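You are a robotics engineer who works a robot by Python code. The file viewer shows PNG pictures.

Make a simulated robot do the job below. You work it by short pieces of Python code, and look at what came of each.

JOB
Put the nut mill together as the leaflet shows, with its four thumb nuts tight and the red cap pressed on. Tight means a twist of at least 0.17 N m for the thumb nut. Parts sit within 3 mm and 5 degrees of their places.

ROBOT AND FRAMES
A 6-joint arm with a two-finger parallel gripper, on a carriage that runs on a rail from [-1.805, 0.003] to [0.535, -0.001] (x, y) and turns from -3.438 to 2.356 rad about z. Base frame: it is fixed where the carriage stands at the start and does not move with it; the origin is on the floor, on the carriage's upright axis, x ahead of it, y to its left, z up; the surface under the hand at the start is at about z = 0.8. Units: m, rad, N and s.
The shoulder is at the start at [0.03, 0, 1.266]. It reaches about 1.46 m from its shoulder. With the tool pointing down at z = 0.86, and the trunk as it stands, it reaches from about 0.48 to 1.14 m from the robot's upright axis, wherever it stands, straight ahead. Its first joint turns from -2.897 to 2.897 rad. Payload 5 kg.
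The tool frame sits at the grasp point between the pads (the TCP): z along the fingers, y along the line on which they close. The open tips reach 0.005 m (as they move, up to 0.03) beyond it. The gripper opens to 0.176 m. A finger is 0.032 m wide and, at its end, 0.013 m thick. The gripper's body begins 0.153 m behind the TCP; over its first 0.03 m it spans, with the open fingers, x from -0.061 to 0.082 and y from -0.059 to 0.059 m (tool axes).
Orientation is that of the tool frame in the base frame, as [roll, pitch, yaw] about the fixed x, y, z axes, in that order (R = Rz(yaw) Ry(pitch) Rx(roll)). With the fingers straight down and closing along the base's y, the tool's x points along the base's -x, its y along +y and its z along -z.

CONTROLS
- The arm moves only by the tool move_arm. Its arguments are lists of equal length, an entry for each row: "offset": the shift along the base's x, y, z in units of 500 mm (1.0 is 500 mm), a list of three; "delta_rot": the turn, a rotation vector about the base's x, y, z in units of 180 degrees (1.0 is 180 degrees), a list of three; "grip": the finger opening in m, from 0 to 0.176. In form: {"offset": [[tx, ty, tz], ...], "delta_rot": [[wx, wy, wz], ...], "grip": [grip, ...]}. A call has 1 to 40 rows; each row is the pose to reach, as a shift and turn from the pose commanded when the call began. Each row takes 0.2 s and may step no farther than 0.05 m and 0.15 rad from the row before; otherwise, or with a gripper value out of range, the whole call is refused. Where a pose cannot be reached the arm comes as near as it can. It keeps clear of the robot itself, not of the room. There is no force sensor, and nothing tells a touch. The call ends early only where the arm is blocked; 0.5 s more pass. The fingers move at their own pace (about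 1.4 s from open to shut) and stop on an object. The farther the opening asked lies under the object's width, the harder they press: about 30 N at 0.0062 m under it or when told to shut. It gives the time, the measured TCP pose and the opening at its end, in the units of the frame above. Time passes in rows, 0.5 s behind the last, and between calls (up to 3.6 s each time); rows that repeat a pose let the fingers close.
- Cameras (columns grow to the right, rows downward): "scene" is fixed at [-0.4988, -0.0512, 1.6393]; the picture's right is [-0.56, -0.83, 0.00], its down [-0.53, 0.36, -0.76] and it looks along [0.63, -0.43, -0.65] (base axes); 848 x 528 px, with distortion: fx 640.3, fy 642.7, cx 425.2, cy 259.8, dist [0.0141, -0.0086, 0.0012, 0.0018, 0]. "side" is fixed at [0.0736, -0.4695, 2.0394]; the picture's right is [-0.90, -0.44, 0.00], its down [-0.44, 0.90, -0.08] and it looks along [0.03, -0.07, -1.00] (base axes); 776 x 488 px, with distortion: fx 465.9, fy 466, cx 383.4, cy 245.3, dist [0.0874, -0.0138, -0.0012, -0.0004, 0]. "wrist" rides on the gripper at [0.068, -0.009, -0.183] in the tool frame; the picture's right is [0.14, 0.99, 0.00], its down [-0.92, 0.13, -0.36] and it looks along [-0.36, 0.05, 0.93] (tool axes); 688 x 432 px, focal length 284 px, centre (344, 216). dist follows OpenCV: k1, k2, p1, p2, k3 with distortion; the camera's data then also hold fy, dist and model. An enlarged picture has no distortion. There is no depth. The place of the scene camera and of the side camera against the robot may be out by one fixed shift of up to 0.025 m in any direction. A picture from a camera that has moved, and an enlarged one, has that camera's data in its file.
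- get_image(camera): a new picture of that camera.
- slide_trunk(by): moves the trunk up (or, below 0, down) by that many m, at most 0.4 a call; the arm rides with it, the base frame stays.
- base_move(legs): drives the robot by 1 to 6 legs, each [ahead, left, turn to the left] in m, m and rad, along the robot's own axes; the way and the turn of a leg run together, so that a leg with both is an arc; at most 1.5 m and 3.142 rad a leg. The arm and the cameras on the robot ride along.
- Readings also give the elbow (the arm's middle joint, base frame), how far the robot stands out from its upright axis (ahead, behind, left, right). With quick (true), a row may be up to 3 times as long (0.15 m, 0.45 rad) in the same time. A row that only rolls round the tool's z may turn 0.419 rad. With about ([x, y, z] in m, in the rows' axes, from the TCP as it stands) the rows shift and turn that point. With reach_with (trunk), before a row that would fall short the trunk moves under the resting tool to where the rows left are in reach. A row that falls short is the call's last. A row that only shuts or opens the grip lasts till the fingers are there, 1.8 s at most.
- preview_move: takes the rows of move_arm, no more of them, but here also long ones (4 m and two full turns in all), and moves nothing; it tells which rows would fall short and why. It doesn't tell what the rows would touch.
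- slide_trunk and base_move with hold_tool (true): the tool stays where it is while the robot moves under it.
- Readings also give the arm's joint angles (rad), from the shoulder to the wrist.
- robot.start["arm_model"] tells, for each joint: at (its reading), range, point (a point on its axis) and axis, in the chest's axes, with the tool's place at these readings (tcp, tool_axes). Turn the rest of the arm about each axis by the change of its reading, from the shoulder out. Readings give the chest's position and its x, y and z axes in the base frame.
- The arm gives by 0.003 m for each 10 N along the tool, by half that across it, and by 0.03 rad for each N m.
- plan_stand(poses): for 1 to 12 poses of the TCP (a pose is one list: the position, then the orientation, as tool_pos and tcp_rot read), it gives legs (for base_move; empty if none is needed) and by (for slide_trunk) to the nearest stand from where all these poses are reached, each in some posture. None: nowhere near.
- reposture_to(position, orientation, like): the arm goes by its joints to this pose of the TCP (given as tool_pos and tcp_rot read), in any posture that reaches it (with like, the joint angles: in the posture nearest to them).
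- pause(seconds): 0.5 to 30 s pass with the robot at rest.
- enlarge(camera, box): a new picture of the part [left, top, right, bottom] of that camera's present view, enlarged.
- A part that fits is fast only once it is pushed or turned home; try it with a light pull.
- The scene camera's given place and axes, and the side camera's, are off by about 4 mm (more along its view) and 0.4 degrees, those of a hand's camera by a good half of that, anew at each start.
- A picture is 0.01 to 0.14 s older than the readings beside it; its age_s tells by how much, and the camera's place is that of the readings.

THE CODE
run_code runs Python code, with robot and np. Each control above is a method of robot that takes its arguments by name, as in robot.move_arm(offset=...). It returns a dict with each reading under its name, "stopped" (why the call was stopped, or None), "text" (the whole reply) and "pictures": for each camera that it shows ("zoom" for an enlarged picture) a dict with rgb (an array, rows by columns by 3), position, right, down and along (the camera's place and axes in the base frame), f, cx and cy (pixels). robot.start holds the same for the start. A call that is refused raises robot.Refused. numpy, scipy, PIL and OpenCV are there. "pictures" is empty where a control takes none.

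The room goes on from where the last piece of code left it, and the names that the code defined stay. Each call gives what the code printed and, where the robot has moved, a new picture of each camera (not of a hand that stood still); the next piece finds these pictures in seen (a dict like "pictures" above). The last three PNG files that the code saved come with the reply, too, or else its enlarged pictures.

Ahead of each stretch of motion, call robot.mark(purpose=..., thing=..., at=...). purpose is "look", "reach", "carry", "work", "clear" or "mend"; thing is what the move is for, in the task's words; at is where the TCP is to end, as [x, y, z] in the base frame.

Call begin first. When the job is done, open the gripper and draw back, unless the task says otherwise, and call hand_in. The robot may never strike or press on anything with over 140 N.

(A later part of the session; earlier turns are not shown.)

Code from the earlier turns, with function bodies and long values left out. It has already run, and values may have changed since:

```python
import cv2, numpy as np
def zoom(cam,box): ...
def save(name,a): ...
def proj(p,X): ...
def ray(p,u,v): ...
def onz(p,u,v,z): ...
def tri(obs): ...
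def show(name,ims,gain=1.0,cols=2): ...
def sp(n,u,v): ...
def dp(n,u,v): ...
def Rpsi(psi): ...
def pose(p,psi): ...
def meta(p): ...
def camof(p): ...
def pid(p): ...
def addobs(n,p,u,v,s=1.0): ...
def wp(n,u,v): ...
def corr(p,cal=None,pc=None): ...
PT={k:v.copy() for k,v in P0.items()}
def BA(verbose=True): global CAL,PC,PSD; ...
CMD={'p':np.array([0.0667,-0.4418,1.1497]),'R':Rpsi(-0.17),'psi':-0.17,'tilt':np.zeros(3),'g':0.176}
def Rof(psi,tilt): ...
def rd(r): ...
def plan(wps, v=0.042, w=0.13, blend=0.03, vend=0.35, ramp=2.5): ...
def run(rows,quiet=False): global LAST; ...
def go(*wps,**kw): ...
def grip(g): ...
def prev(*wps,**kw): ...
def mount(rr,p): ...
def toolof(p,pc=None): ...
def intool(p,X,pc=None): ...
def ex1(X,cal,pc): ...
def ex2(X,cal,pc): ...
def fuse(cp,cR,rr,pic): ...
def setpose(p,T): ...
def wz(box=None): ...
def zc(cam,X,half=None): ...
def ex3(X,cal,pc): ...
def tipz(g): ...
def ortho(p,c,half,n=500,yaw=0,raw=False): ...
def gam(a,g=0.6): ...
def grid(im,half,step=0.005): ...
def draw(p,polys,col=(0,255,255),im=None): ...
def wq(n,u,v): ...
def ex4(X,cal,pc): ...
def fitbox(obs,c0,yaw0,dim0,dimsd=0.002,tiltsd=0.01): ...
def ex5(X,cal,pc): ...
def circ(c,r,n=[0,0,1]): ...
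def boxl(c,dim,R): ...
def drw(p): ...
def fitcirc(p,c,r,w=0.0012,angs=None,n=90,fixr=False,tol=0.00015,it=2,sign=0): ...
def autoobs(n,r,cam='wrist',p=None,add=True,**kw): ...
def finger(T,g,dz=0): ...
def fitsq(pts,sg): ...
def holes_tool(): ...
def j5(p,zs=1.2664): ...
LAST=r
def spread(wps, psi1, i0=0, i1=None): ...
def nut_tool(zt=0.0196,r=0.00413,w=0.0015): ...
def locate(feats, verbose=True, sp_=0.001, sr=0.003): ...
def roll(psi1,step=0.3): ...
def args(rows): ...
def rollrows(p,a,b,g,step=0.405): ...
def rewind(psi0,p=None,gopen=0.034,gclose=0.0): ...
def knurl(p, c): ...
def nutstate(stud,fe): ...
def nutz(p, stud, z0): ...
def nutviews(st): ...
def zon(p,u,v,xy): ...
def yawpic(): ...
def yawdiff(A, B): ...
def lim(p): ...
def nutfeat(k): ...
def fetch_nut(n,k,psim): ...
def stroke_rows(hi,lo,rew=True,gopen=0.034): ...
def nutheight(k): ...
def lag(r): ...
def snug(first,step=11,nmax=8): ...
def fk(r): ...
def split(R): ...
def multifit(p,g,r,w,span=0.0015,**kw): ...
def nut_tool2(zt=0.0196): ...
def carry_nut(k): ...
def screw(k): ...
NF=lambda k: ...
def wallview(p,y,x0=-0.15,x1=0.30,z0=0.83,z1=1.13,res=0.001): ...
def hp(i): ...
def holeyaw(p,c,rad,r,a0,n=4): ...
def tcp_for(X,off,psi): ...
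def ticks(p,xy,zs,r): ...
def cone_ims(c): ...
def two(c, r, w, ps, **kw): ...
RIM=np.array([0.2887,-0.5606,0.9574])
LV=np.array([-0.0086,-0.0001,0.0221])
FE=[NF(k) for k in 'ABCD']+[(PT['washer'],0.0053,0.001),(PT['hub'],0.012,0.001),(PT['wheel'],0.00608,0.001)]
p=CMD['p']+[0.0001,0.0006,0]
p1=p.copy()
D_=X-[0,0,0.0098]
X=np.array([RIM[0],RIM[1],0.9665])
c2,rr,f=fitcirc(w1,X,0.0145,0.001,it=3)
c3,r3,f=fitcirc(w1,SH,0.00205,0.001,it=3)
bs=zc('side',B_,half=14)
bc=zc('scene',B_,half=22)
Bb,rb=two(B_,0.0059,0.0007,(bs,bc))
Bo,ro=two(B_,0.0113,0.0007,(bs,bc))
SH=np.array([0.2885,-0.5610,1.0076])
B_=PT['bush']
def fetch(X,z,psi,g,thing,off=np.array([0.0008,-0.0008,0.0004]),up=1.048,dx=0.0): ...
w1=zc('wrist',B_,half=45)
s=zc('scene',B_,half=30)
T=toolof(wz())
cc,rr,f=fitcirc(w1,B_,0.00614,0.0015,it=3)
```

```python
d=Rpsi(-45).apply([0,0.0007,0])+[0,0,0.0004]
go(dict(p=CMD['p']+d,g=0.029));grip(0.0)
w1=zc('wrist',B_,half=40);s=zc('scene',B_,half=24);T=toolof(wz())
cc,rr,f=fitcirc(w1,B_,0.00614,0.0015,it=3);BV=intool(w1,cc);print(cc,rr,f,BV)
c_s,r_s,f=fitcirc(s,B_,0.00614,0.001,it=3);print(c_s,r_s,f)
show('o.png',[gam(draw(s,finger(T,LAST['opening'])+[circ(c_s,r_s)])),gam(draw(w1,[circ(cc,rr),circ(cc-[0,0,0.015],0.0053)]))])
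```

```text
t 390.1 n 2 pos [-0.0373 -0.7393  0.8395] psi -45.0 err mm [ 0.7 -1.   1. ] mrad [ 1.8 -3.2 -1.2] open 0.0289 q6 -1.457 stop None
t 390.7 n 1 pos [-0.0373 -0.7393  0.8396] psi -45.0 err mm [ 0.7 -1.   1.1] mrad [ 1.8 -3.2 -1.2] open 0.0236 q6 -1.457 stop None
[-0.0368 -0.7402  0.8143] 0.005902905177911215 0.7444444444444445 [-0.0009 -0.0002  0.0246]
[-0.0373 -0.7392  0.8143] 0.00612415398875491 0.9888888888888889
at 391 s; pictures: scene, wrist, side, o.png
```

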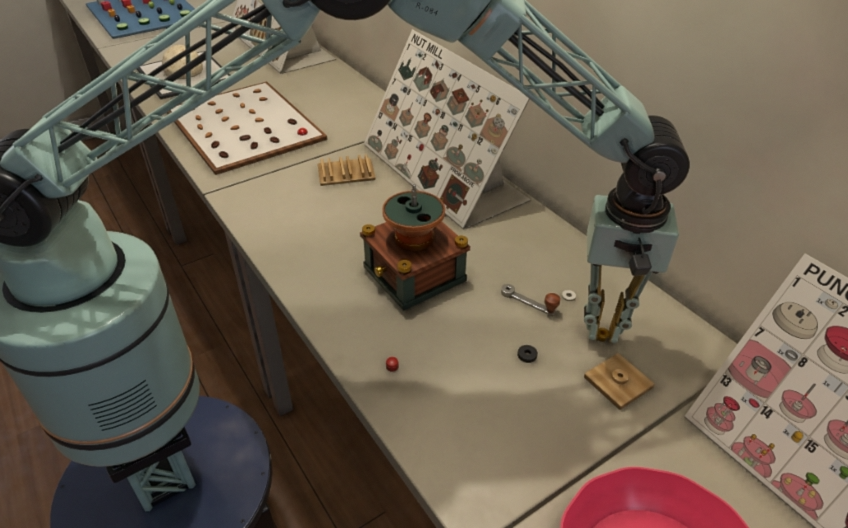

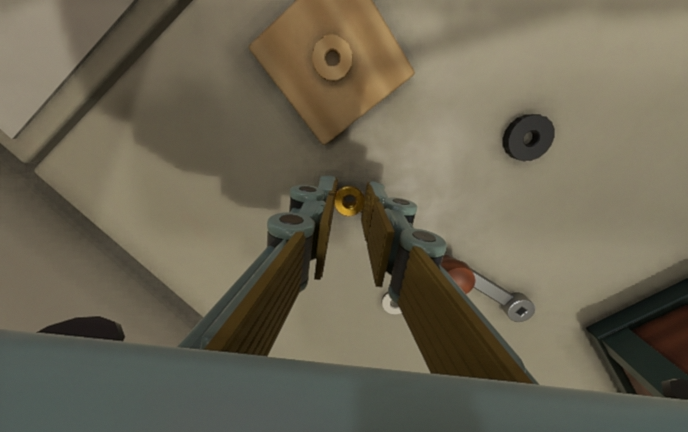

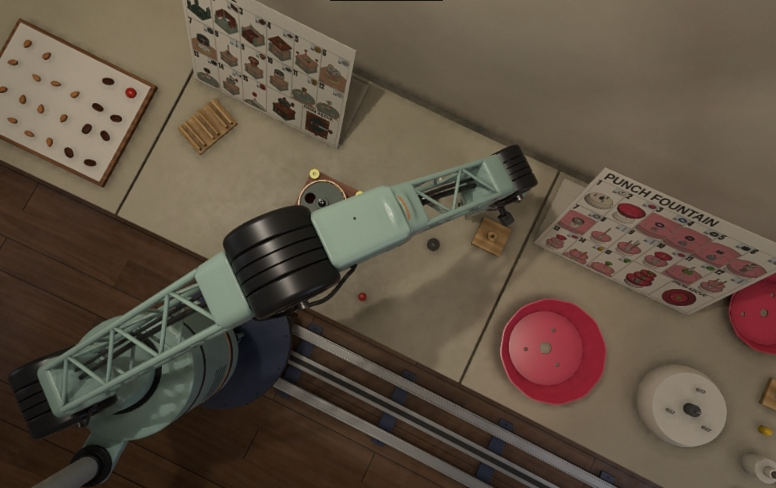

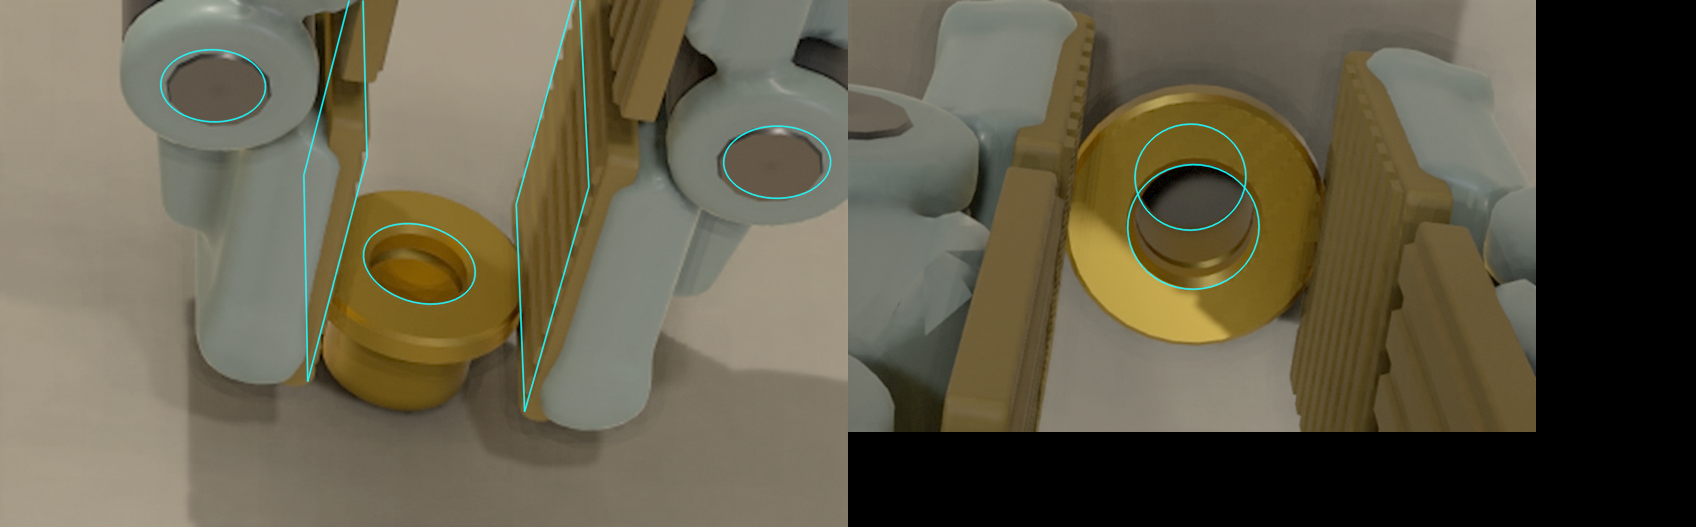

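```python
c_,r_,f=fitcirc(w1,cc+Rpsi(-45).apply([0.0005,0,0]),0.0114,0.0006,it=3);print(c_,r_,f,intool(w1,c_))
BV=np.array([-0.0003,-0.0002,0.0244]);OFF=np.array([0.0010,-0.0015,0])
def bring(V,h,thing,zend,psi=None,xy=(0.2886,-0.5607),gap=0.003):
    # V: top centre of the part in the tool, h: its height; stop with its bottom gap above the shaft's tip
    psi=CMD['psi'] if psi is None else psi
    hov=tcp_for([xy[0],xy[1],SH[2]+gap+h],V,psi)
    robot.mark(purpose='carry',thing=thing,at=[float(hov[0]),float(hov[1]),zend])
    p0=CMD['p'].copy();u=(hov-p0)[:2];D=np.linalg.norm(u);u/=D;zt=hov[2]+0.016
    wps=[dict(p=p0+[0,0,0.015],v=0.015),dict(p=np.r_[p0[:2]+u*0.02,0.93],v=0.033),dict(p=np.r_[hov[:2]-u*0.11,zt-0.004],v=0.036),dict(p=np.r_[hov[:2]-u*0.005,zt],v=0.03),dict(p=hov,v=0.01)]
    return go(*spread(wps,psi,1,4))
bring(BV,0.0158,'bushing',0.9965)
FE=[NF(k) for k in 'ABCD']+[(PT['washer'],0.0053,0.001),(PT['wheel'],0.00608,0.001)]
T,ims=locate(FE)
X=T[0]+T[1]@BV;w1=zc('wrist',X,half=40);s=zc('scene',X-[0,0,0.02],half=30)
c2,rr,f=fitcirc(w1,X,0.00614,0.0006,it=3);print('bore',c2,rr,f,intool(w1,c2),'pred',X)
print('scene',fitcirc(s,X,0.00614,0.001,it=3))
show('o.png',[gam(draw(s,[circ(X,0.00614),circ(X-[0,0,0.015],0.0078),circ(SH,0.002)])),gam(draw(w1,[circ(X,0.00614),circ(X,0.0114),circ(SH,0.002)]))])
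```

```text
[-0.037  -0.7399  0.8143] 0.01135989100945372 0.8555555555555555 [-0.0006 -0.0001  0.0246]
t 394.8 n 18 pos [ 0.2881 -0.5593  1.0518] psi -45.0 err mm [ 0.6 -0.5  1. ] mrad [ 1.8 -3.2 -1.2] open 0.0236 q6 -1.227 stop None
  feat [ 0.3507 -0.6236  0.8988] d [ 0.31 -0.51] r 12.13 inl 0.63 True
  feat [ 0.2256 -0.6233  0.8988] d [ 0.19 -0.53] r 11.98 inl 0.83 True
  feat [ 0.2259 -0.4982  0.8988] d [ 0.32 -0.19] r 11.99 inl 1.0 True
  feat [ 0.3511 -0.4985  0.8988] d [ 0.45 -0.28] r 11.98 inl 1.0 True
  feat [ 0.0724 -0.7665  0.8036] d [ 0.54 -0.98] r 5.35 inl 1.0 True
locate n 5 res [ 0.7  0.4  0.5  0.4 -0.9  0.1 -0.1 -0.3 -0.  -0.8] tool-cmd mm [ 0.62 -0.65 -0.22] mrad [ 2.7 -0.9 -1.9]
bore [ 0.2885 -0.5598  1.0262] 0.006153907110093132 0.9444444444444444 [-0.0005 -0.0001  0.0244] pred [ 0.2882 -0.5598  1.0262]
scene (array([ 0.2878, -0.56  ,  1.0262]), np.float64(0.006088548857972224), np.float64(0.9777777777777777))
at 395 s; pictures: scene, wrist, side, o.png
```

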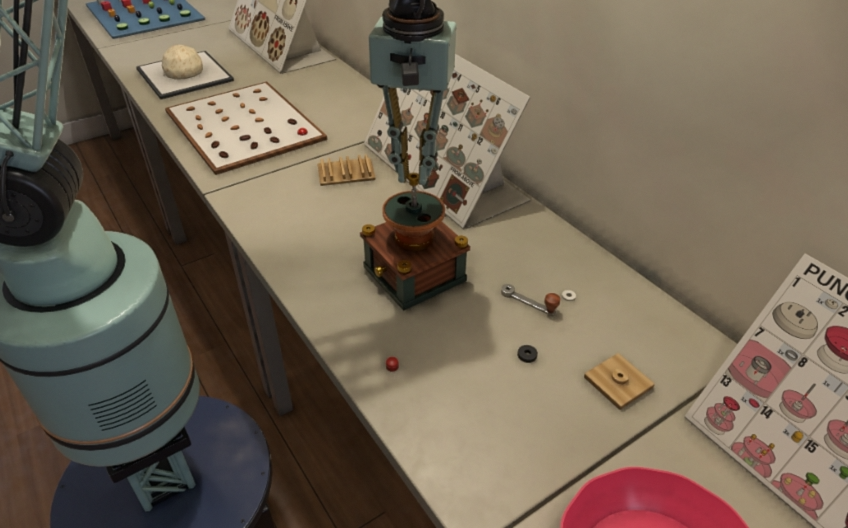

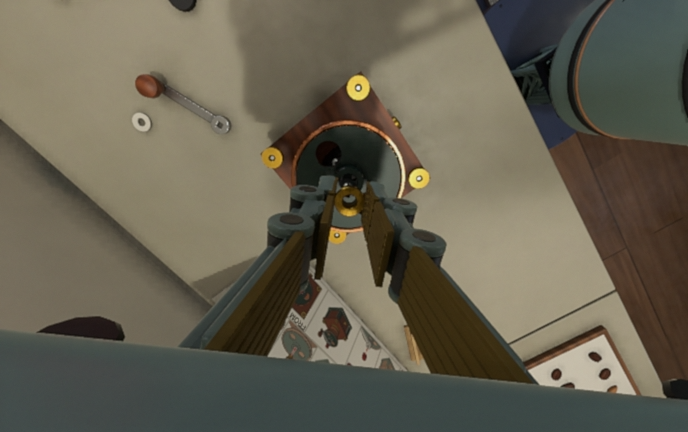

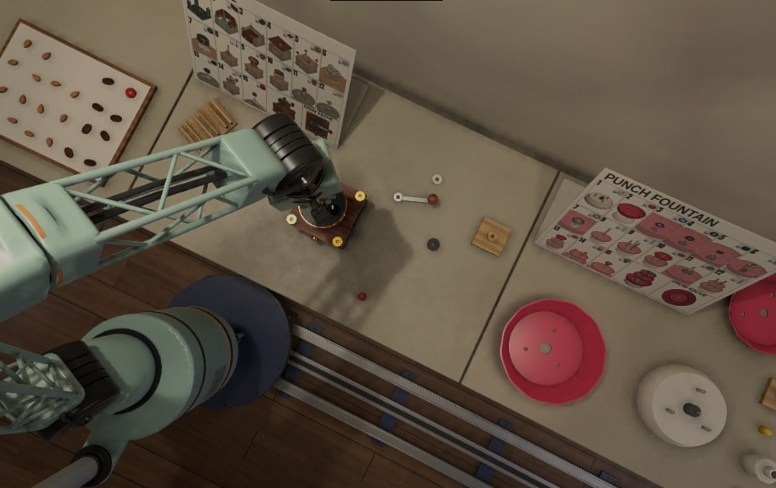

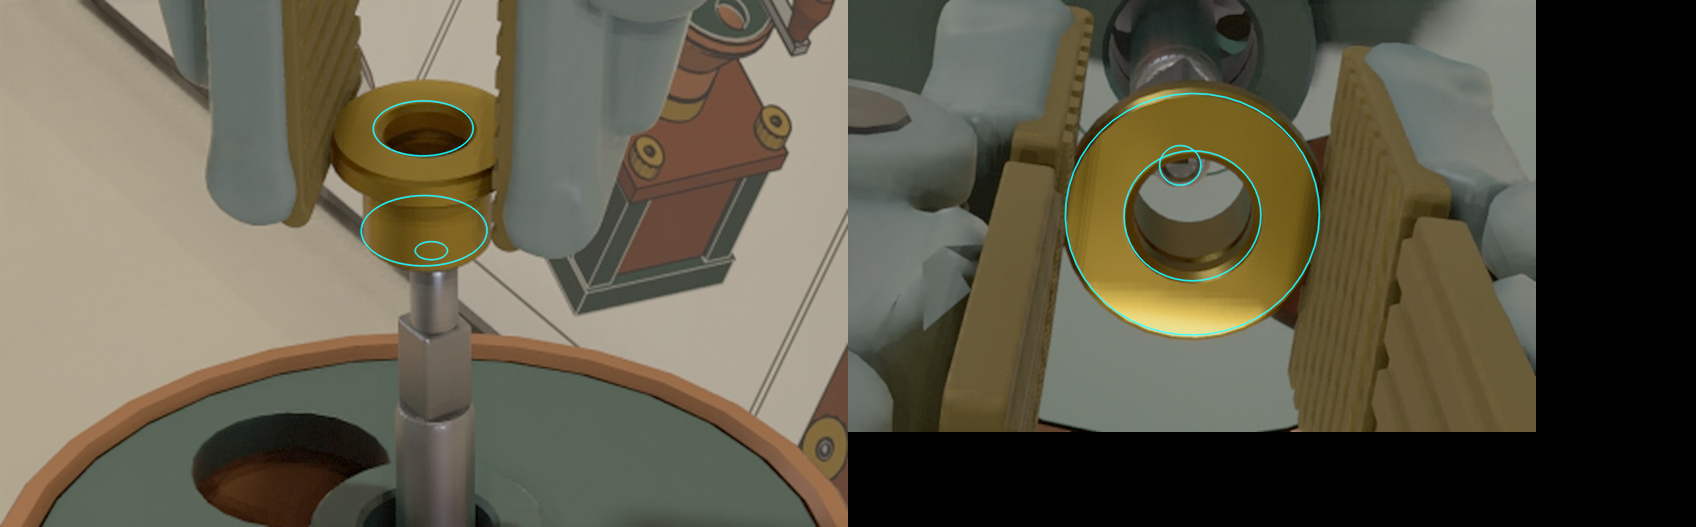

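```python
p=CMD['p']+[-0.0002,-0.0005,0];p[2]=0.9972
p1=p.copy();p1[2]=1.04
go(dict(p=p1,v=0.007),dict(p=p,v=0.005))
T,ims=locate(FE,verbose=False)
X=T[0]+T[1]@BV;w1=zc('wrist',X+[0,0,0.012],half=45);s=zc('scene',X+[0,0,0.008],half=30)
print('pred',X,'flange',fitcirc(w1,X,0.0114,0.0008,it=3),'tip',fitcirc(w1,SH,0.00205,0.0012,it=3))
show('o.png',[gam(draw(s,[circ(X,0.0114),circ(SH,0.002)])),gam(draw(w1,[circ(X,0.0114),circ(SH,0.002)]))])
```

```text
t 397.6 n 12 pos [ 0.2873 -0.5601  0.9985] psi -45.0 err mm [-0.  -0.8  1.3] mrad [ 1.8 -3.2 -1.2] open 0.0236 q6 -1.225 stop None
locate n 4 res [ 0.8  0.6 -0.8  0.1  0.4 -0.1 -0.2 -0.7] tool-cmd mm [ 0.64 -1.27  0.26] mrad [ 2.1 -0.1 -1.9]
pred [ 0.288  -0.5609  0.9731] flange (array([ 0.2883, -0.561 ,  0.9731]), np.float64(0.011372509720022603), np.float64(0.8333333333333334)) tip (array([ 0.2883, -0.5608,  1.0076]), np.float64(0.0020292497907289323), np.float64(0.9666666666666667))
at 398 s; pictures: scene, wrist, side, o.png
```

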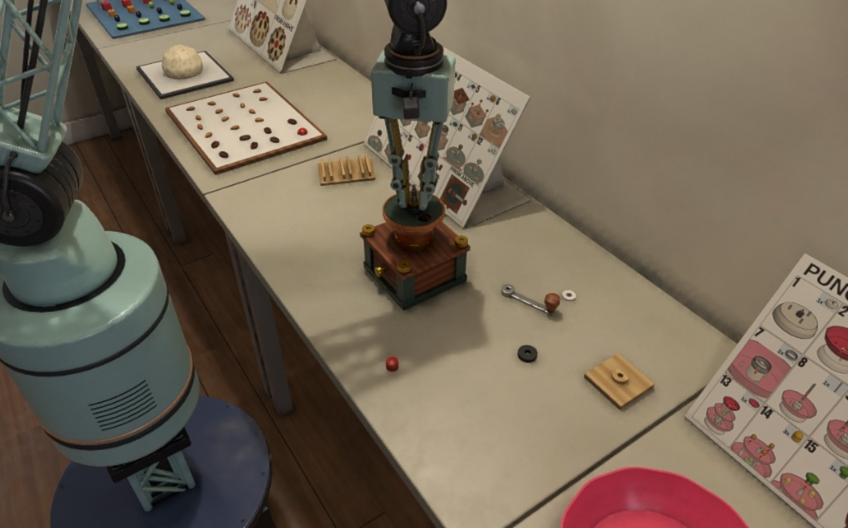

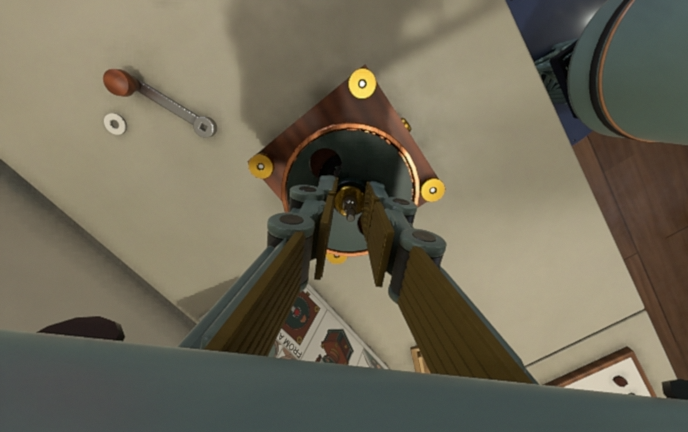

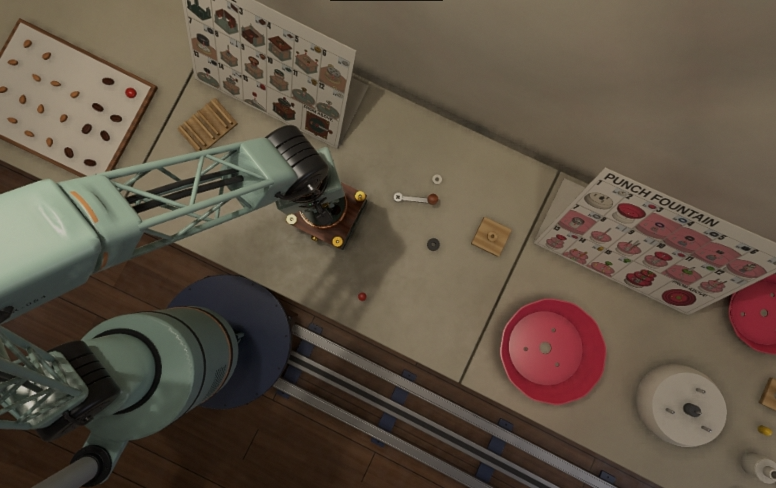

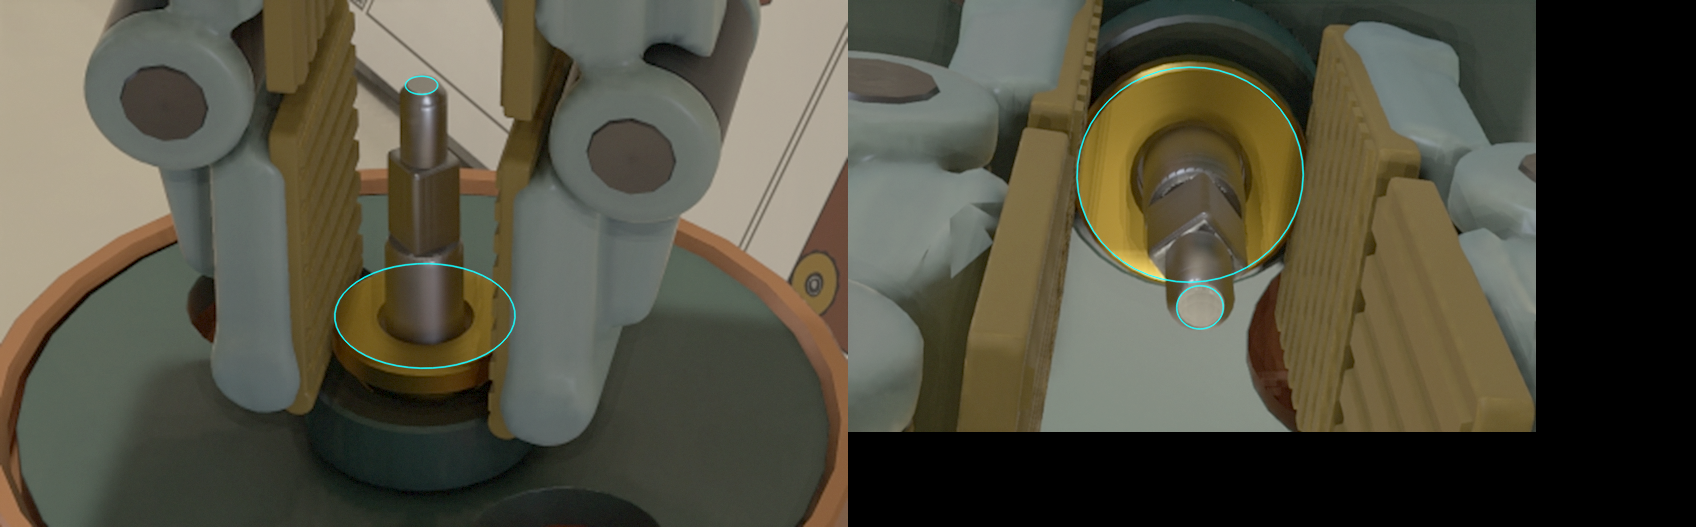

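```python
robot.mark(purpose='clear',thing='bushing',at=[float(v) for v in CMD['p']])
grip(0.040)
T,ims=locate(FE,verbose=False)
X=np.array([0.2884,-0.5607,0.9703]);w1=zc('wrist',X+[0,0,0.012],half=45);s=zc('scene',X+[0,0,0.008],half=30)
c3,r3,f=fitcirc(w1,SH,0.00205,0.0012,it=3);print('tip',c3,r3,f)
Xb,rb=two(X,0.0114,0.0008,(w1,s))
W_=PT['washer'];ws=zc('side',W_,half=14);wc=zc('scene',W_,half=22)
Wb,rb2=two(W_,0.0061,0.0006,(ws,wc));Wo,ro=two(W_,0.0120,0.0008,(ws,wc))
show('o.png',[gam(draw(s,[circ(Xb,rb),circ(c3,0.002)])),gam(draw(w1,[circ(Xb,rb),circ(c3,0.002)])),gam(draw(wc,[circ(Wb,rb2),circ(Wo,ro),circ([Wo[0],Wo[1],0.799],0.0125)])),gam(grid(ortho(w1,c3-[0,0,0.0103],0.008,527),0.008,0.002))])
```

```text
t 398.1 n 1 pos [ 0.2873 -0.5602  0.9983] psi -45.0 err mm [-0.  -0.9  1.1] mrad [ 3.2 -1.8 -1.2] open 0.0404 q6 -1.225 stop None
locate n 4 res [ 0.8  0.4 -0.8  0.2  0.3 -0.2 -0.2 -0.6] tool-cmd mm [ 0.65 -1.37 -0.16] mrad [ 2.7  0.3 -1.9]
tip [ 0.2884 -0.5608  1.0076] 0.002035359664735391 0.9777777777777777
[ 0.2883 -0.5612  0.9701] [0.14 0.14] [(np.float64(11.4), np.float64(0.78)), (np.float64(11.44), np.float64(0.8))]
[ 0.0722 -0.7668  0.8034] [0.24 0.24] [(np.float64(5.79), np.float64(0.7)), (np.float64(6.12), np.float64(0.89))]
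[ 0.0724 -0.7666  0.8034] [0.04 0.04] [(np.float64(12.96), np.float64(0.93)), (np.float64(12.38), np.float64(0.92))]
at 398 s; pictures: scene, wrist, side, o.png
```

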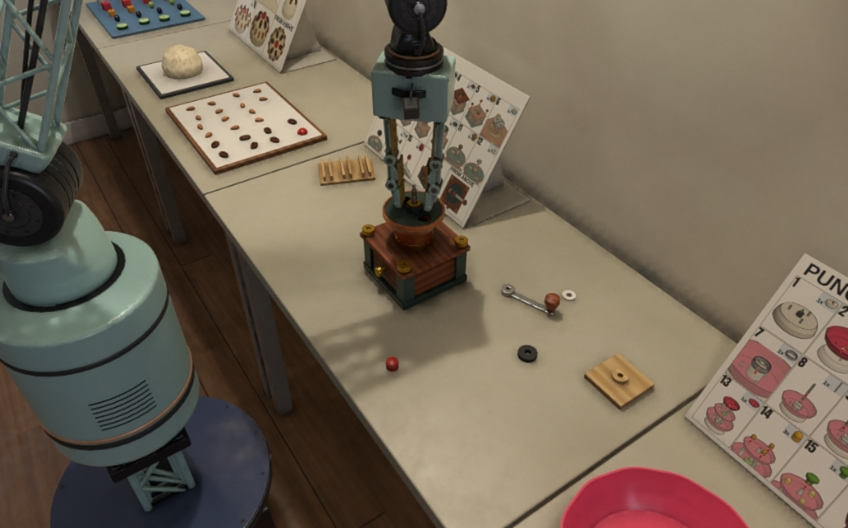

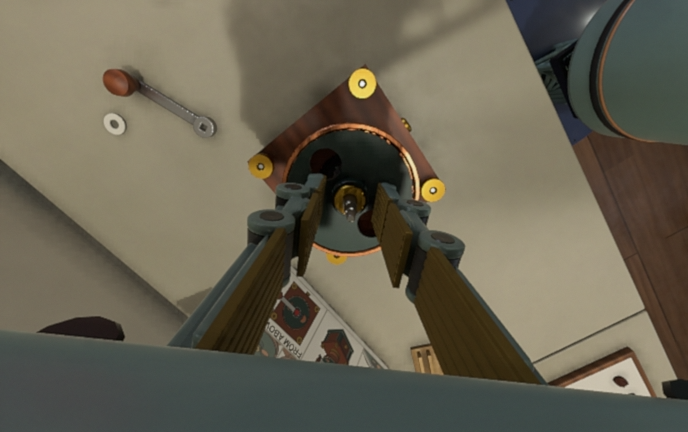

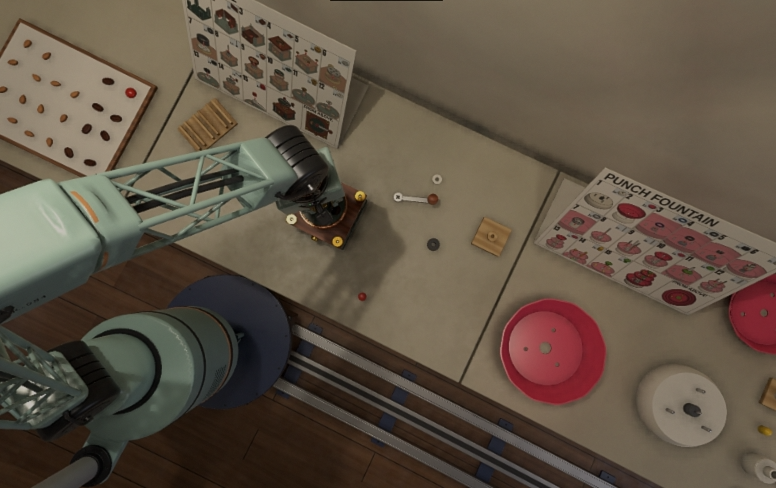

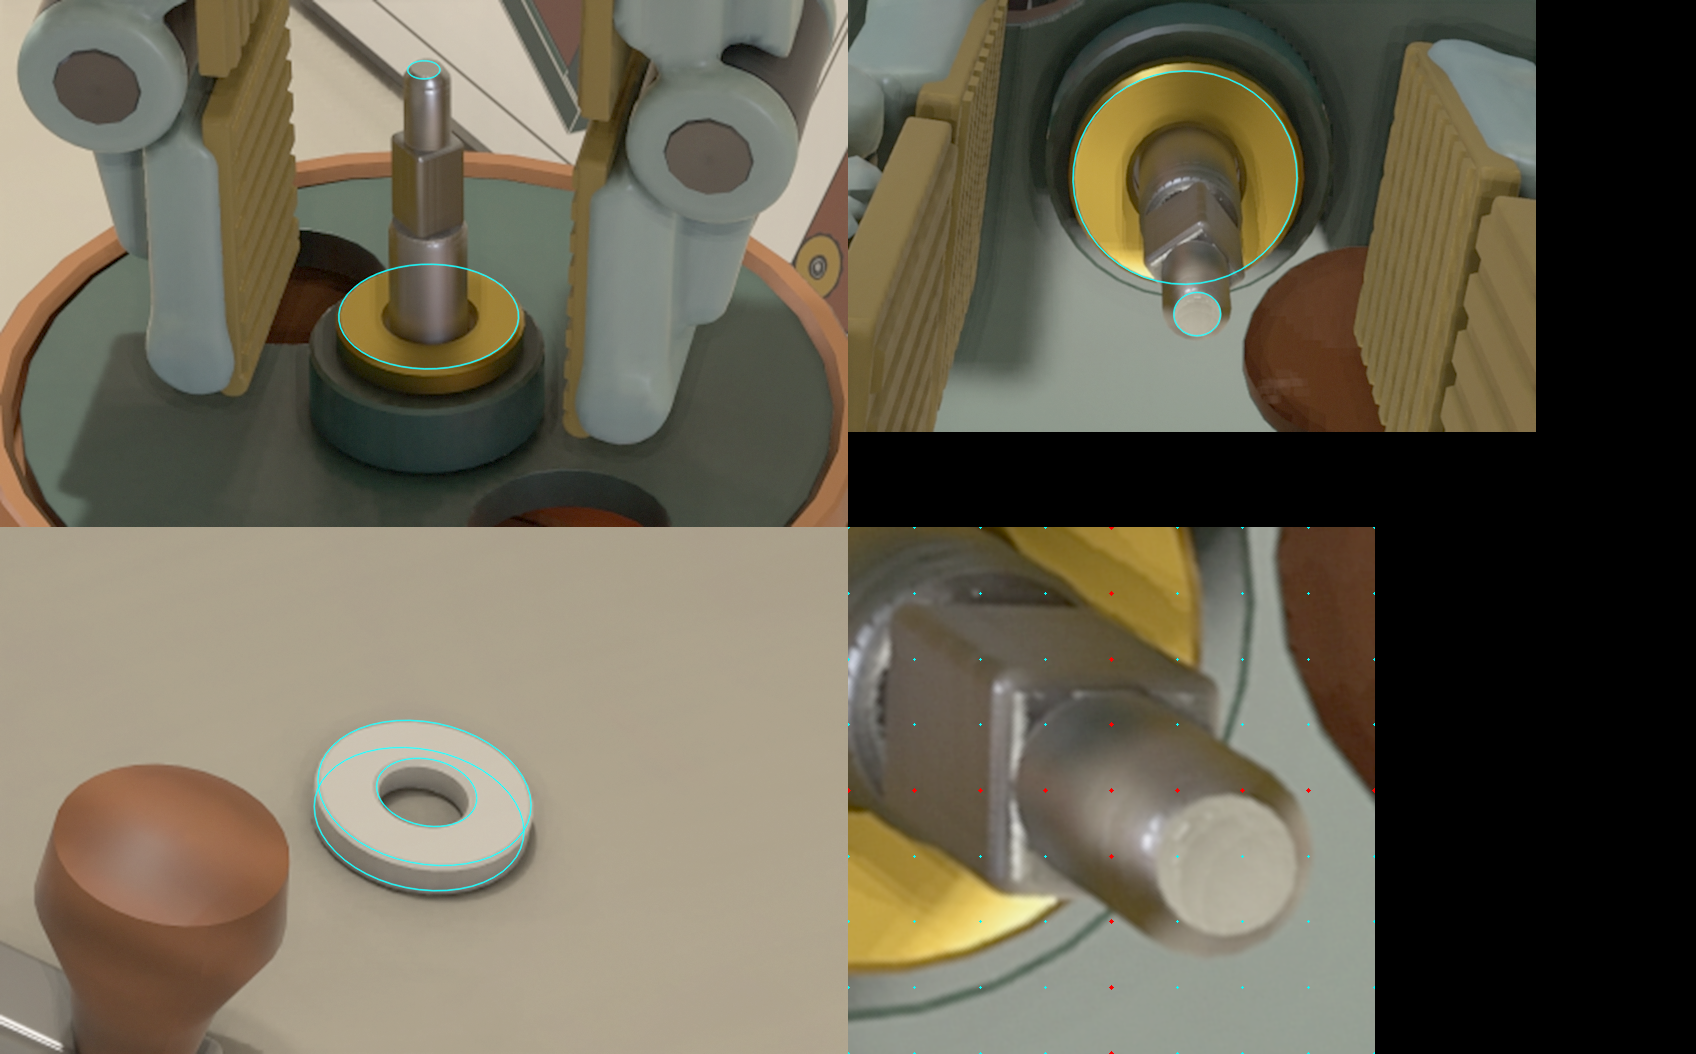

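```python
SH=np.array([0.2884,-0.5608,1.0076])
PT['washer']=np.array([0.0724,-0.7666,0.8034]);W_=PT['washer']
fetch(W_,0.8291,-45,0.040,'washer',off=np.array([0.0005,-0.0011,0]))
w1=zc('wrist',W_,half=45);s=zc('scene',W_,half=30);T=toolof(wz())
cc,rr,f=fitcirc(w1,W_,0.0128,0.0015,it=3);print(cc,rr,f,intool(w1,cc))
show('o.png',[gam(draw(s,finger(T,0.040))),gam(draw(w1,[circ(cc,rr)]))])
```

```text
t 401.7 n 16 pos [ 0.0734 -0.7673  0.8299] psi -45.0 err mm [ 1.5 -1.8  0.8] mrad [ 4.7 -3.3 -1.2] open 0.0404 q6 -1.344 stop None
[ 0.0727 -0.7666  0.8034] 0.012922131912614461 0.8555555555555555 [0.0007 0.0002 0.026 ]
at 402 s; pictures: scene, wrist, side, o.png
```

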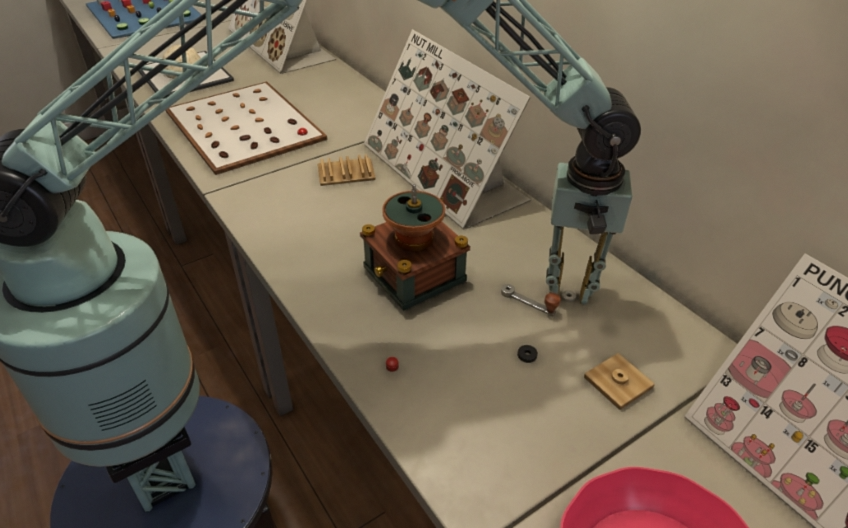

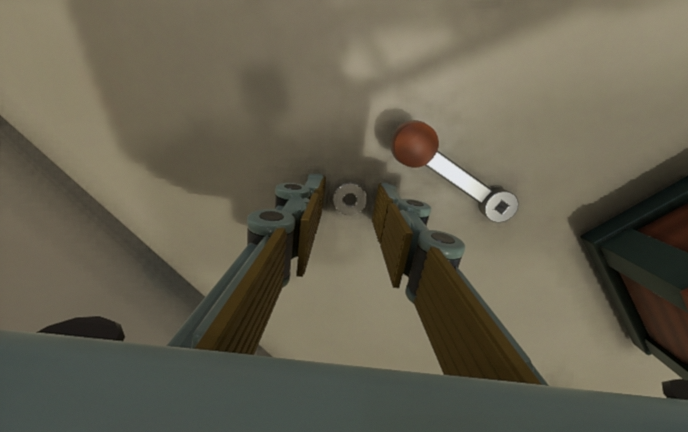

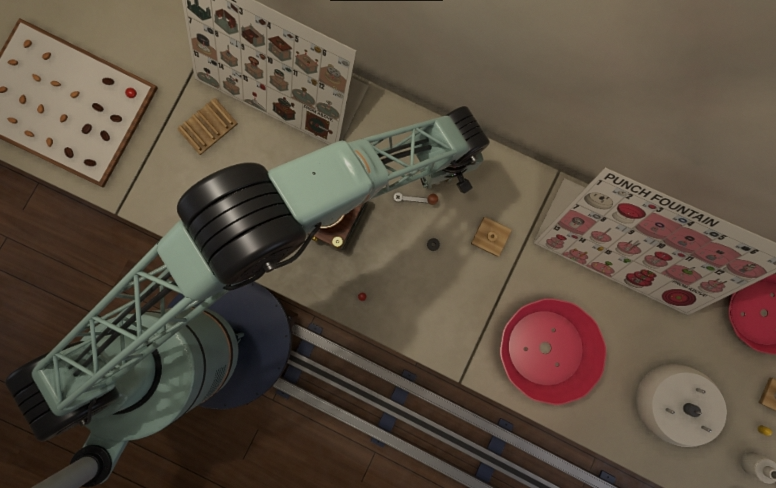

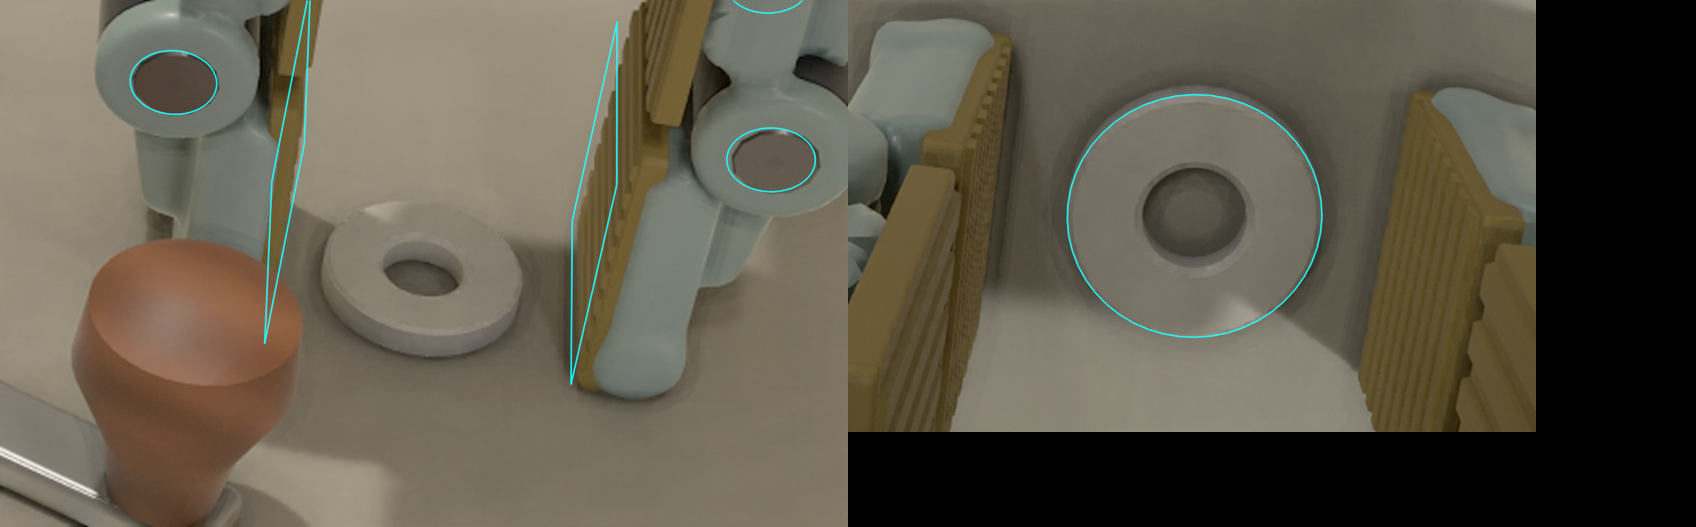

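```python
grip(0.0)
w1=zc('wrist',W_,half=40);T=toolof(wz())
cc,rr,f=fitcirc(w1,W_,0.0061,0.0005,it=3);WV=intool(w1,cc);print(cc,rr,f,WV)
c_,r_,f=fitcirc(w1,W_,0.0129,0.0008,it=3);print(c_,r_,f,intool(w1,c_))
K1=zc('wrist',PT['hub'],half=45);K2=zc('wrist',(PT['hub']+PT['knob'])/2,half=100);K3=zc('scene',(PT['hub']+PT['knob'])/2-[0,0,0.005],half=45)
show('o.png',[gam(draw(w1,[circ(cc,rr),circ(c_,r_)])),gam(grid(ortho(K1,PT['hub'],0.015,527),0.015,0.003)),gam(K2['rgb']),gam(K3['rgb'])])
```

```text
t 402.4 n 1 pos [ 0.0734 -0.7673  0.8299] psi -45.0 err mm [ 1.5 -1.8  0.8] mrad [ 3.2 -1.8 -1.2] open 0.0256 q6 -1.344 stop None
[ 0.0727 -0.767   0.8034] 0.006167288538971765 0.9 [ 0.0004 -0.0001  0.026 ]
[ 0.0725 -0.7669  0.8034] 0.012930510952453523 0.7333333333333333 [ 0.0006 -0.0001  0.026 ]
at 402 s; pictures: scene, wrist, side, o.png
```

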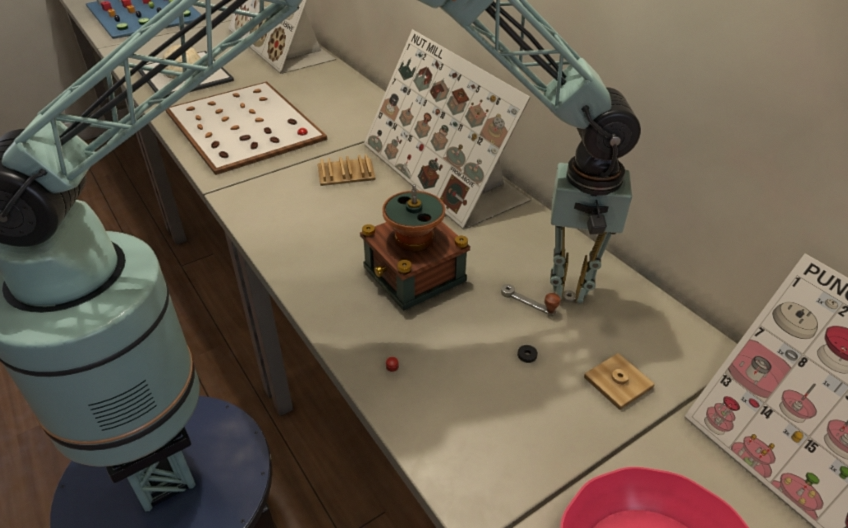

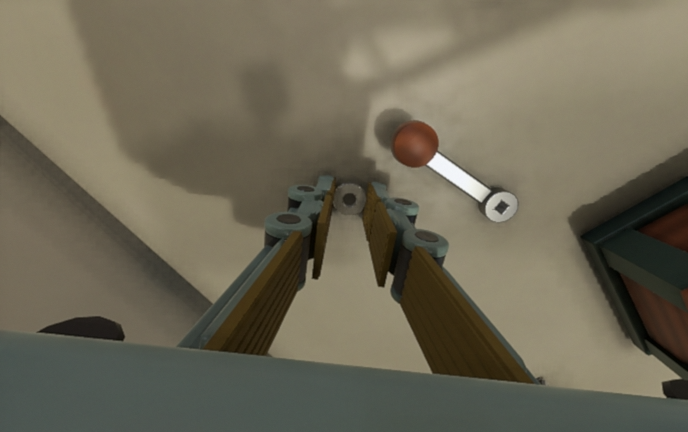

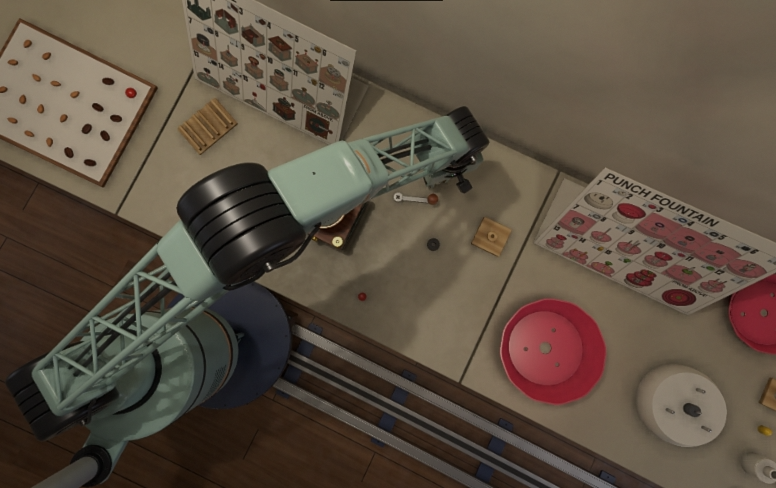

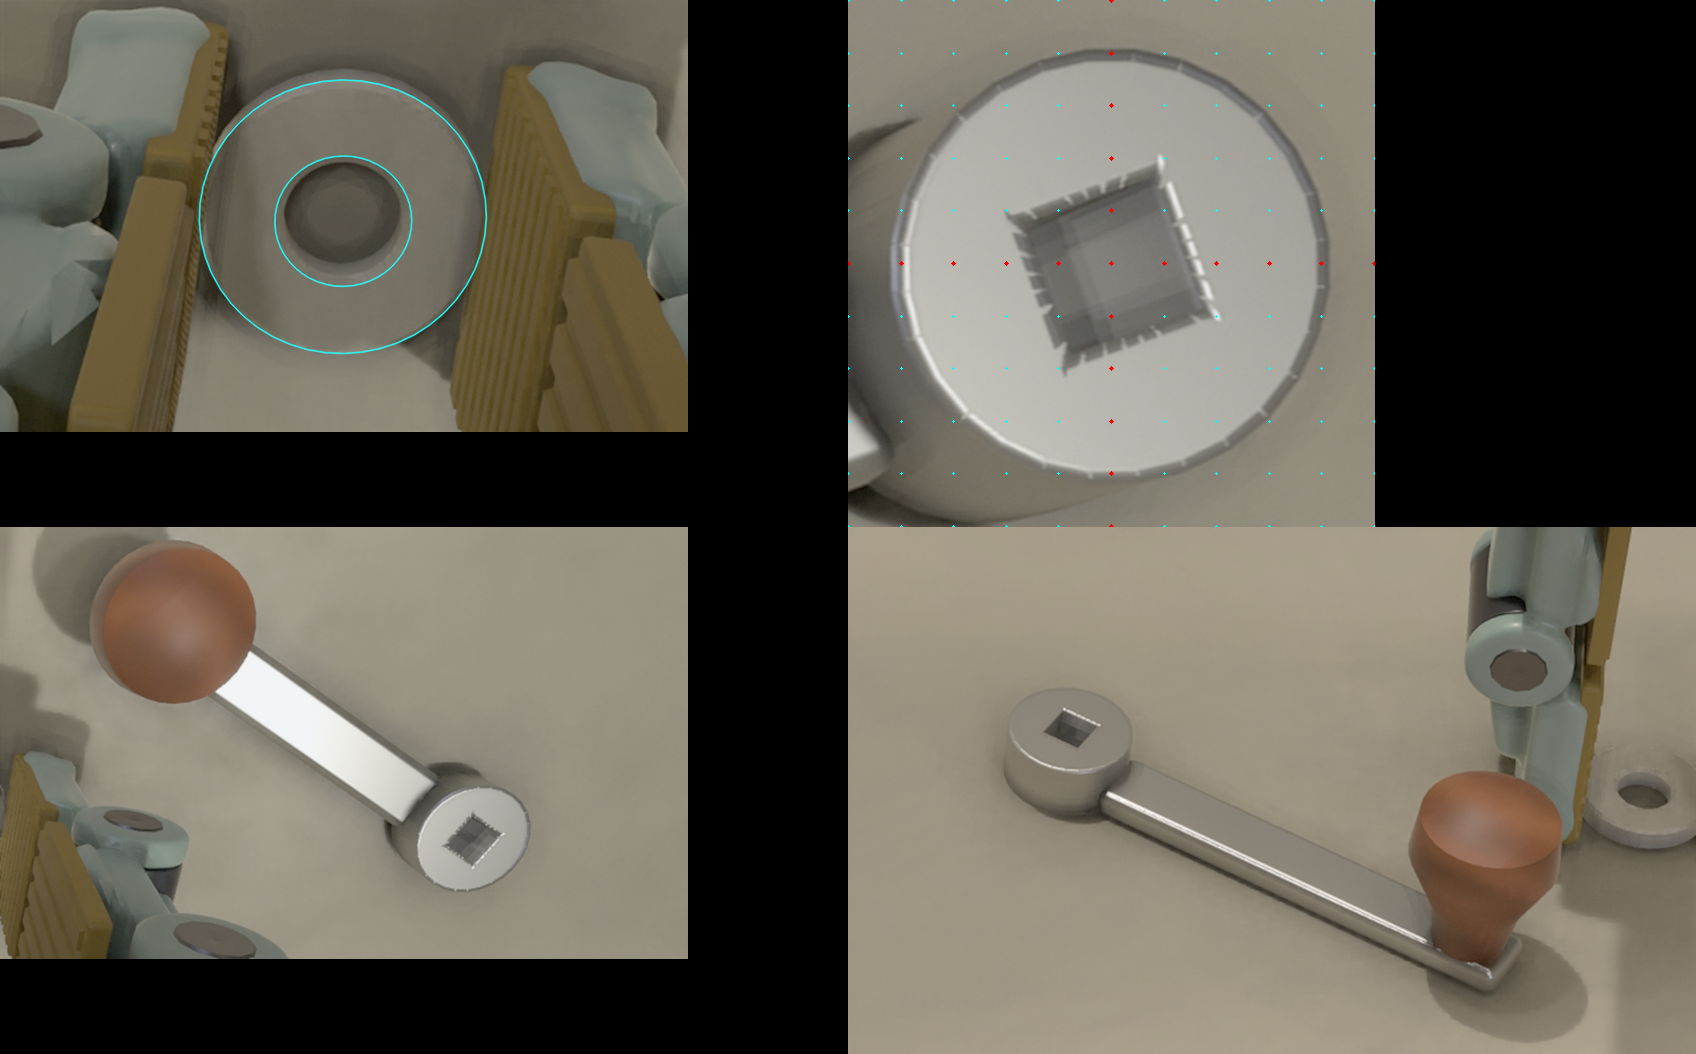

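```python
WV=np.array([0.0004,-0.0001,0.026]);OFF=np.array([0.0008,-0.0012,0])
bring(WV,0.0049,'washer',1.001,xy=(0.2884,-0.5609))
FE=[NF(k) for k in 'ABCD']+[(PT['wheel'],0.00608,0.001)]
def check(V,rb,ro,h):
    T,ims=locate(FE,verbose=False)
    X=T[0]+T[1]@V;w1=zc('wrist',X,half=45);s=zc('scene',X-[0,0,0.02],half=30)
    c2,rr,f=fitcirc(w1,X,rb,0.0006,it=3);c3,r3,f3=fitcirc(w1,SH,0.00205,0.0012,it=3)
    print('bore',c2,rr,f,intool(w1,c2),'pred',X);print('tip',c3,r3,f3,'bore-tip mm',np.round((c2-c3)*1000,2))
    show('o.png',[gam(draw(s,[circ(c2,ro),circ(c3,0.002)])),gam(draw(w1,[circ(c2,rr),circ(c2,ro),circ(c3,r3)]))])
    return c2,c3
c2,c3=check(WV,0.00615,0.0124,0.0049)
```

```text
t 406.2 n 17 pos [ 0.288  -0.5612  1.0403] psi -45.0 err mm [ 0.  -1.3 -1.2] mrad [ 3.2 -4.7 -1.2] open 0.0256 q6 -1.225 stop None
locate n 4 res [ 0.  -0.2  0.1  0.1 -0.4 -0.2  0.2  0.4] tool-cmd mm [ 0.26 -1.92 -0.65] mrad [ 1.9 -2.6 -0.7]
bore [ 0.2879 -0.5616  1.0148] 0.006192930064755113 0.7666666666666667 [ 0.0004 -0.0001  0.026 ] pred [ 0.2879 -0.5616  1.0148]
tip [ 0.2877 -0.5603  1.0076] 0.00303106442961197 0.7888888888888889 bore-tip mm [ 0.28 -1.3   7.25]
at 406 s; pictures: scene, wrist, side, o.png
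```

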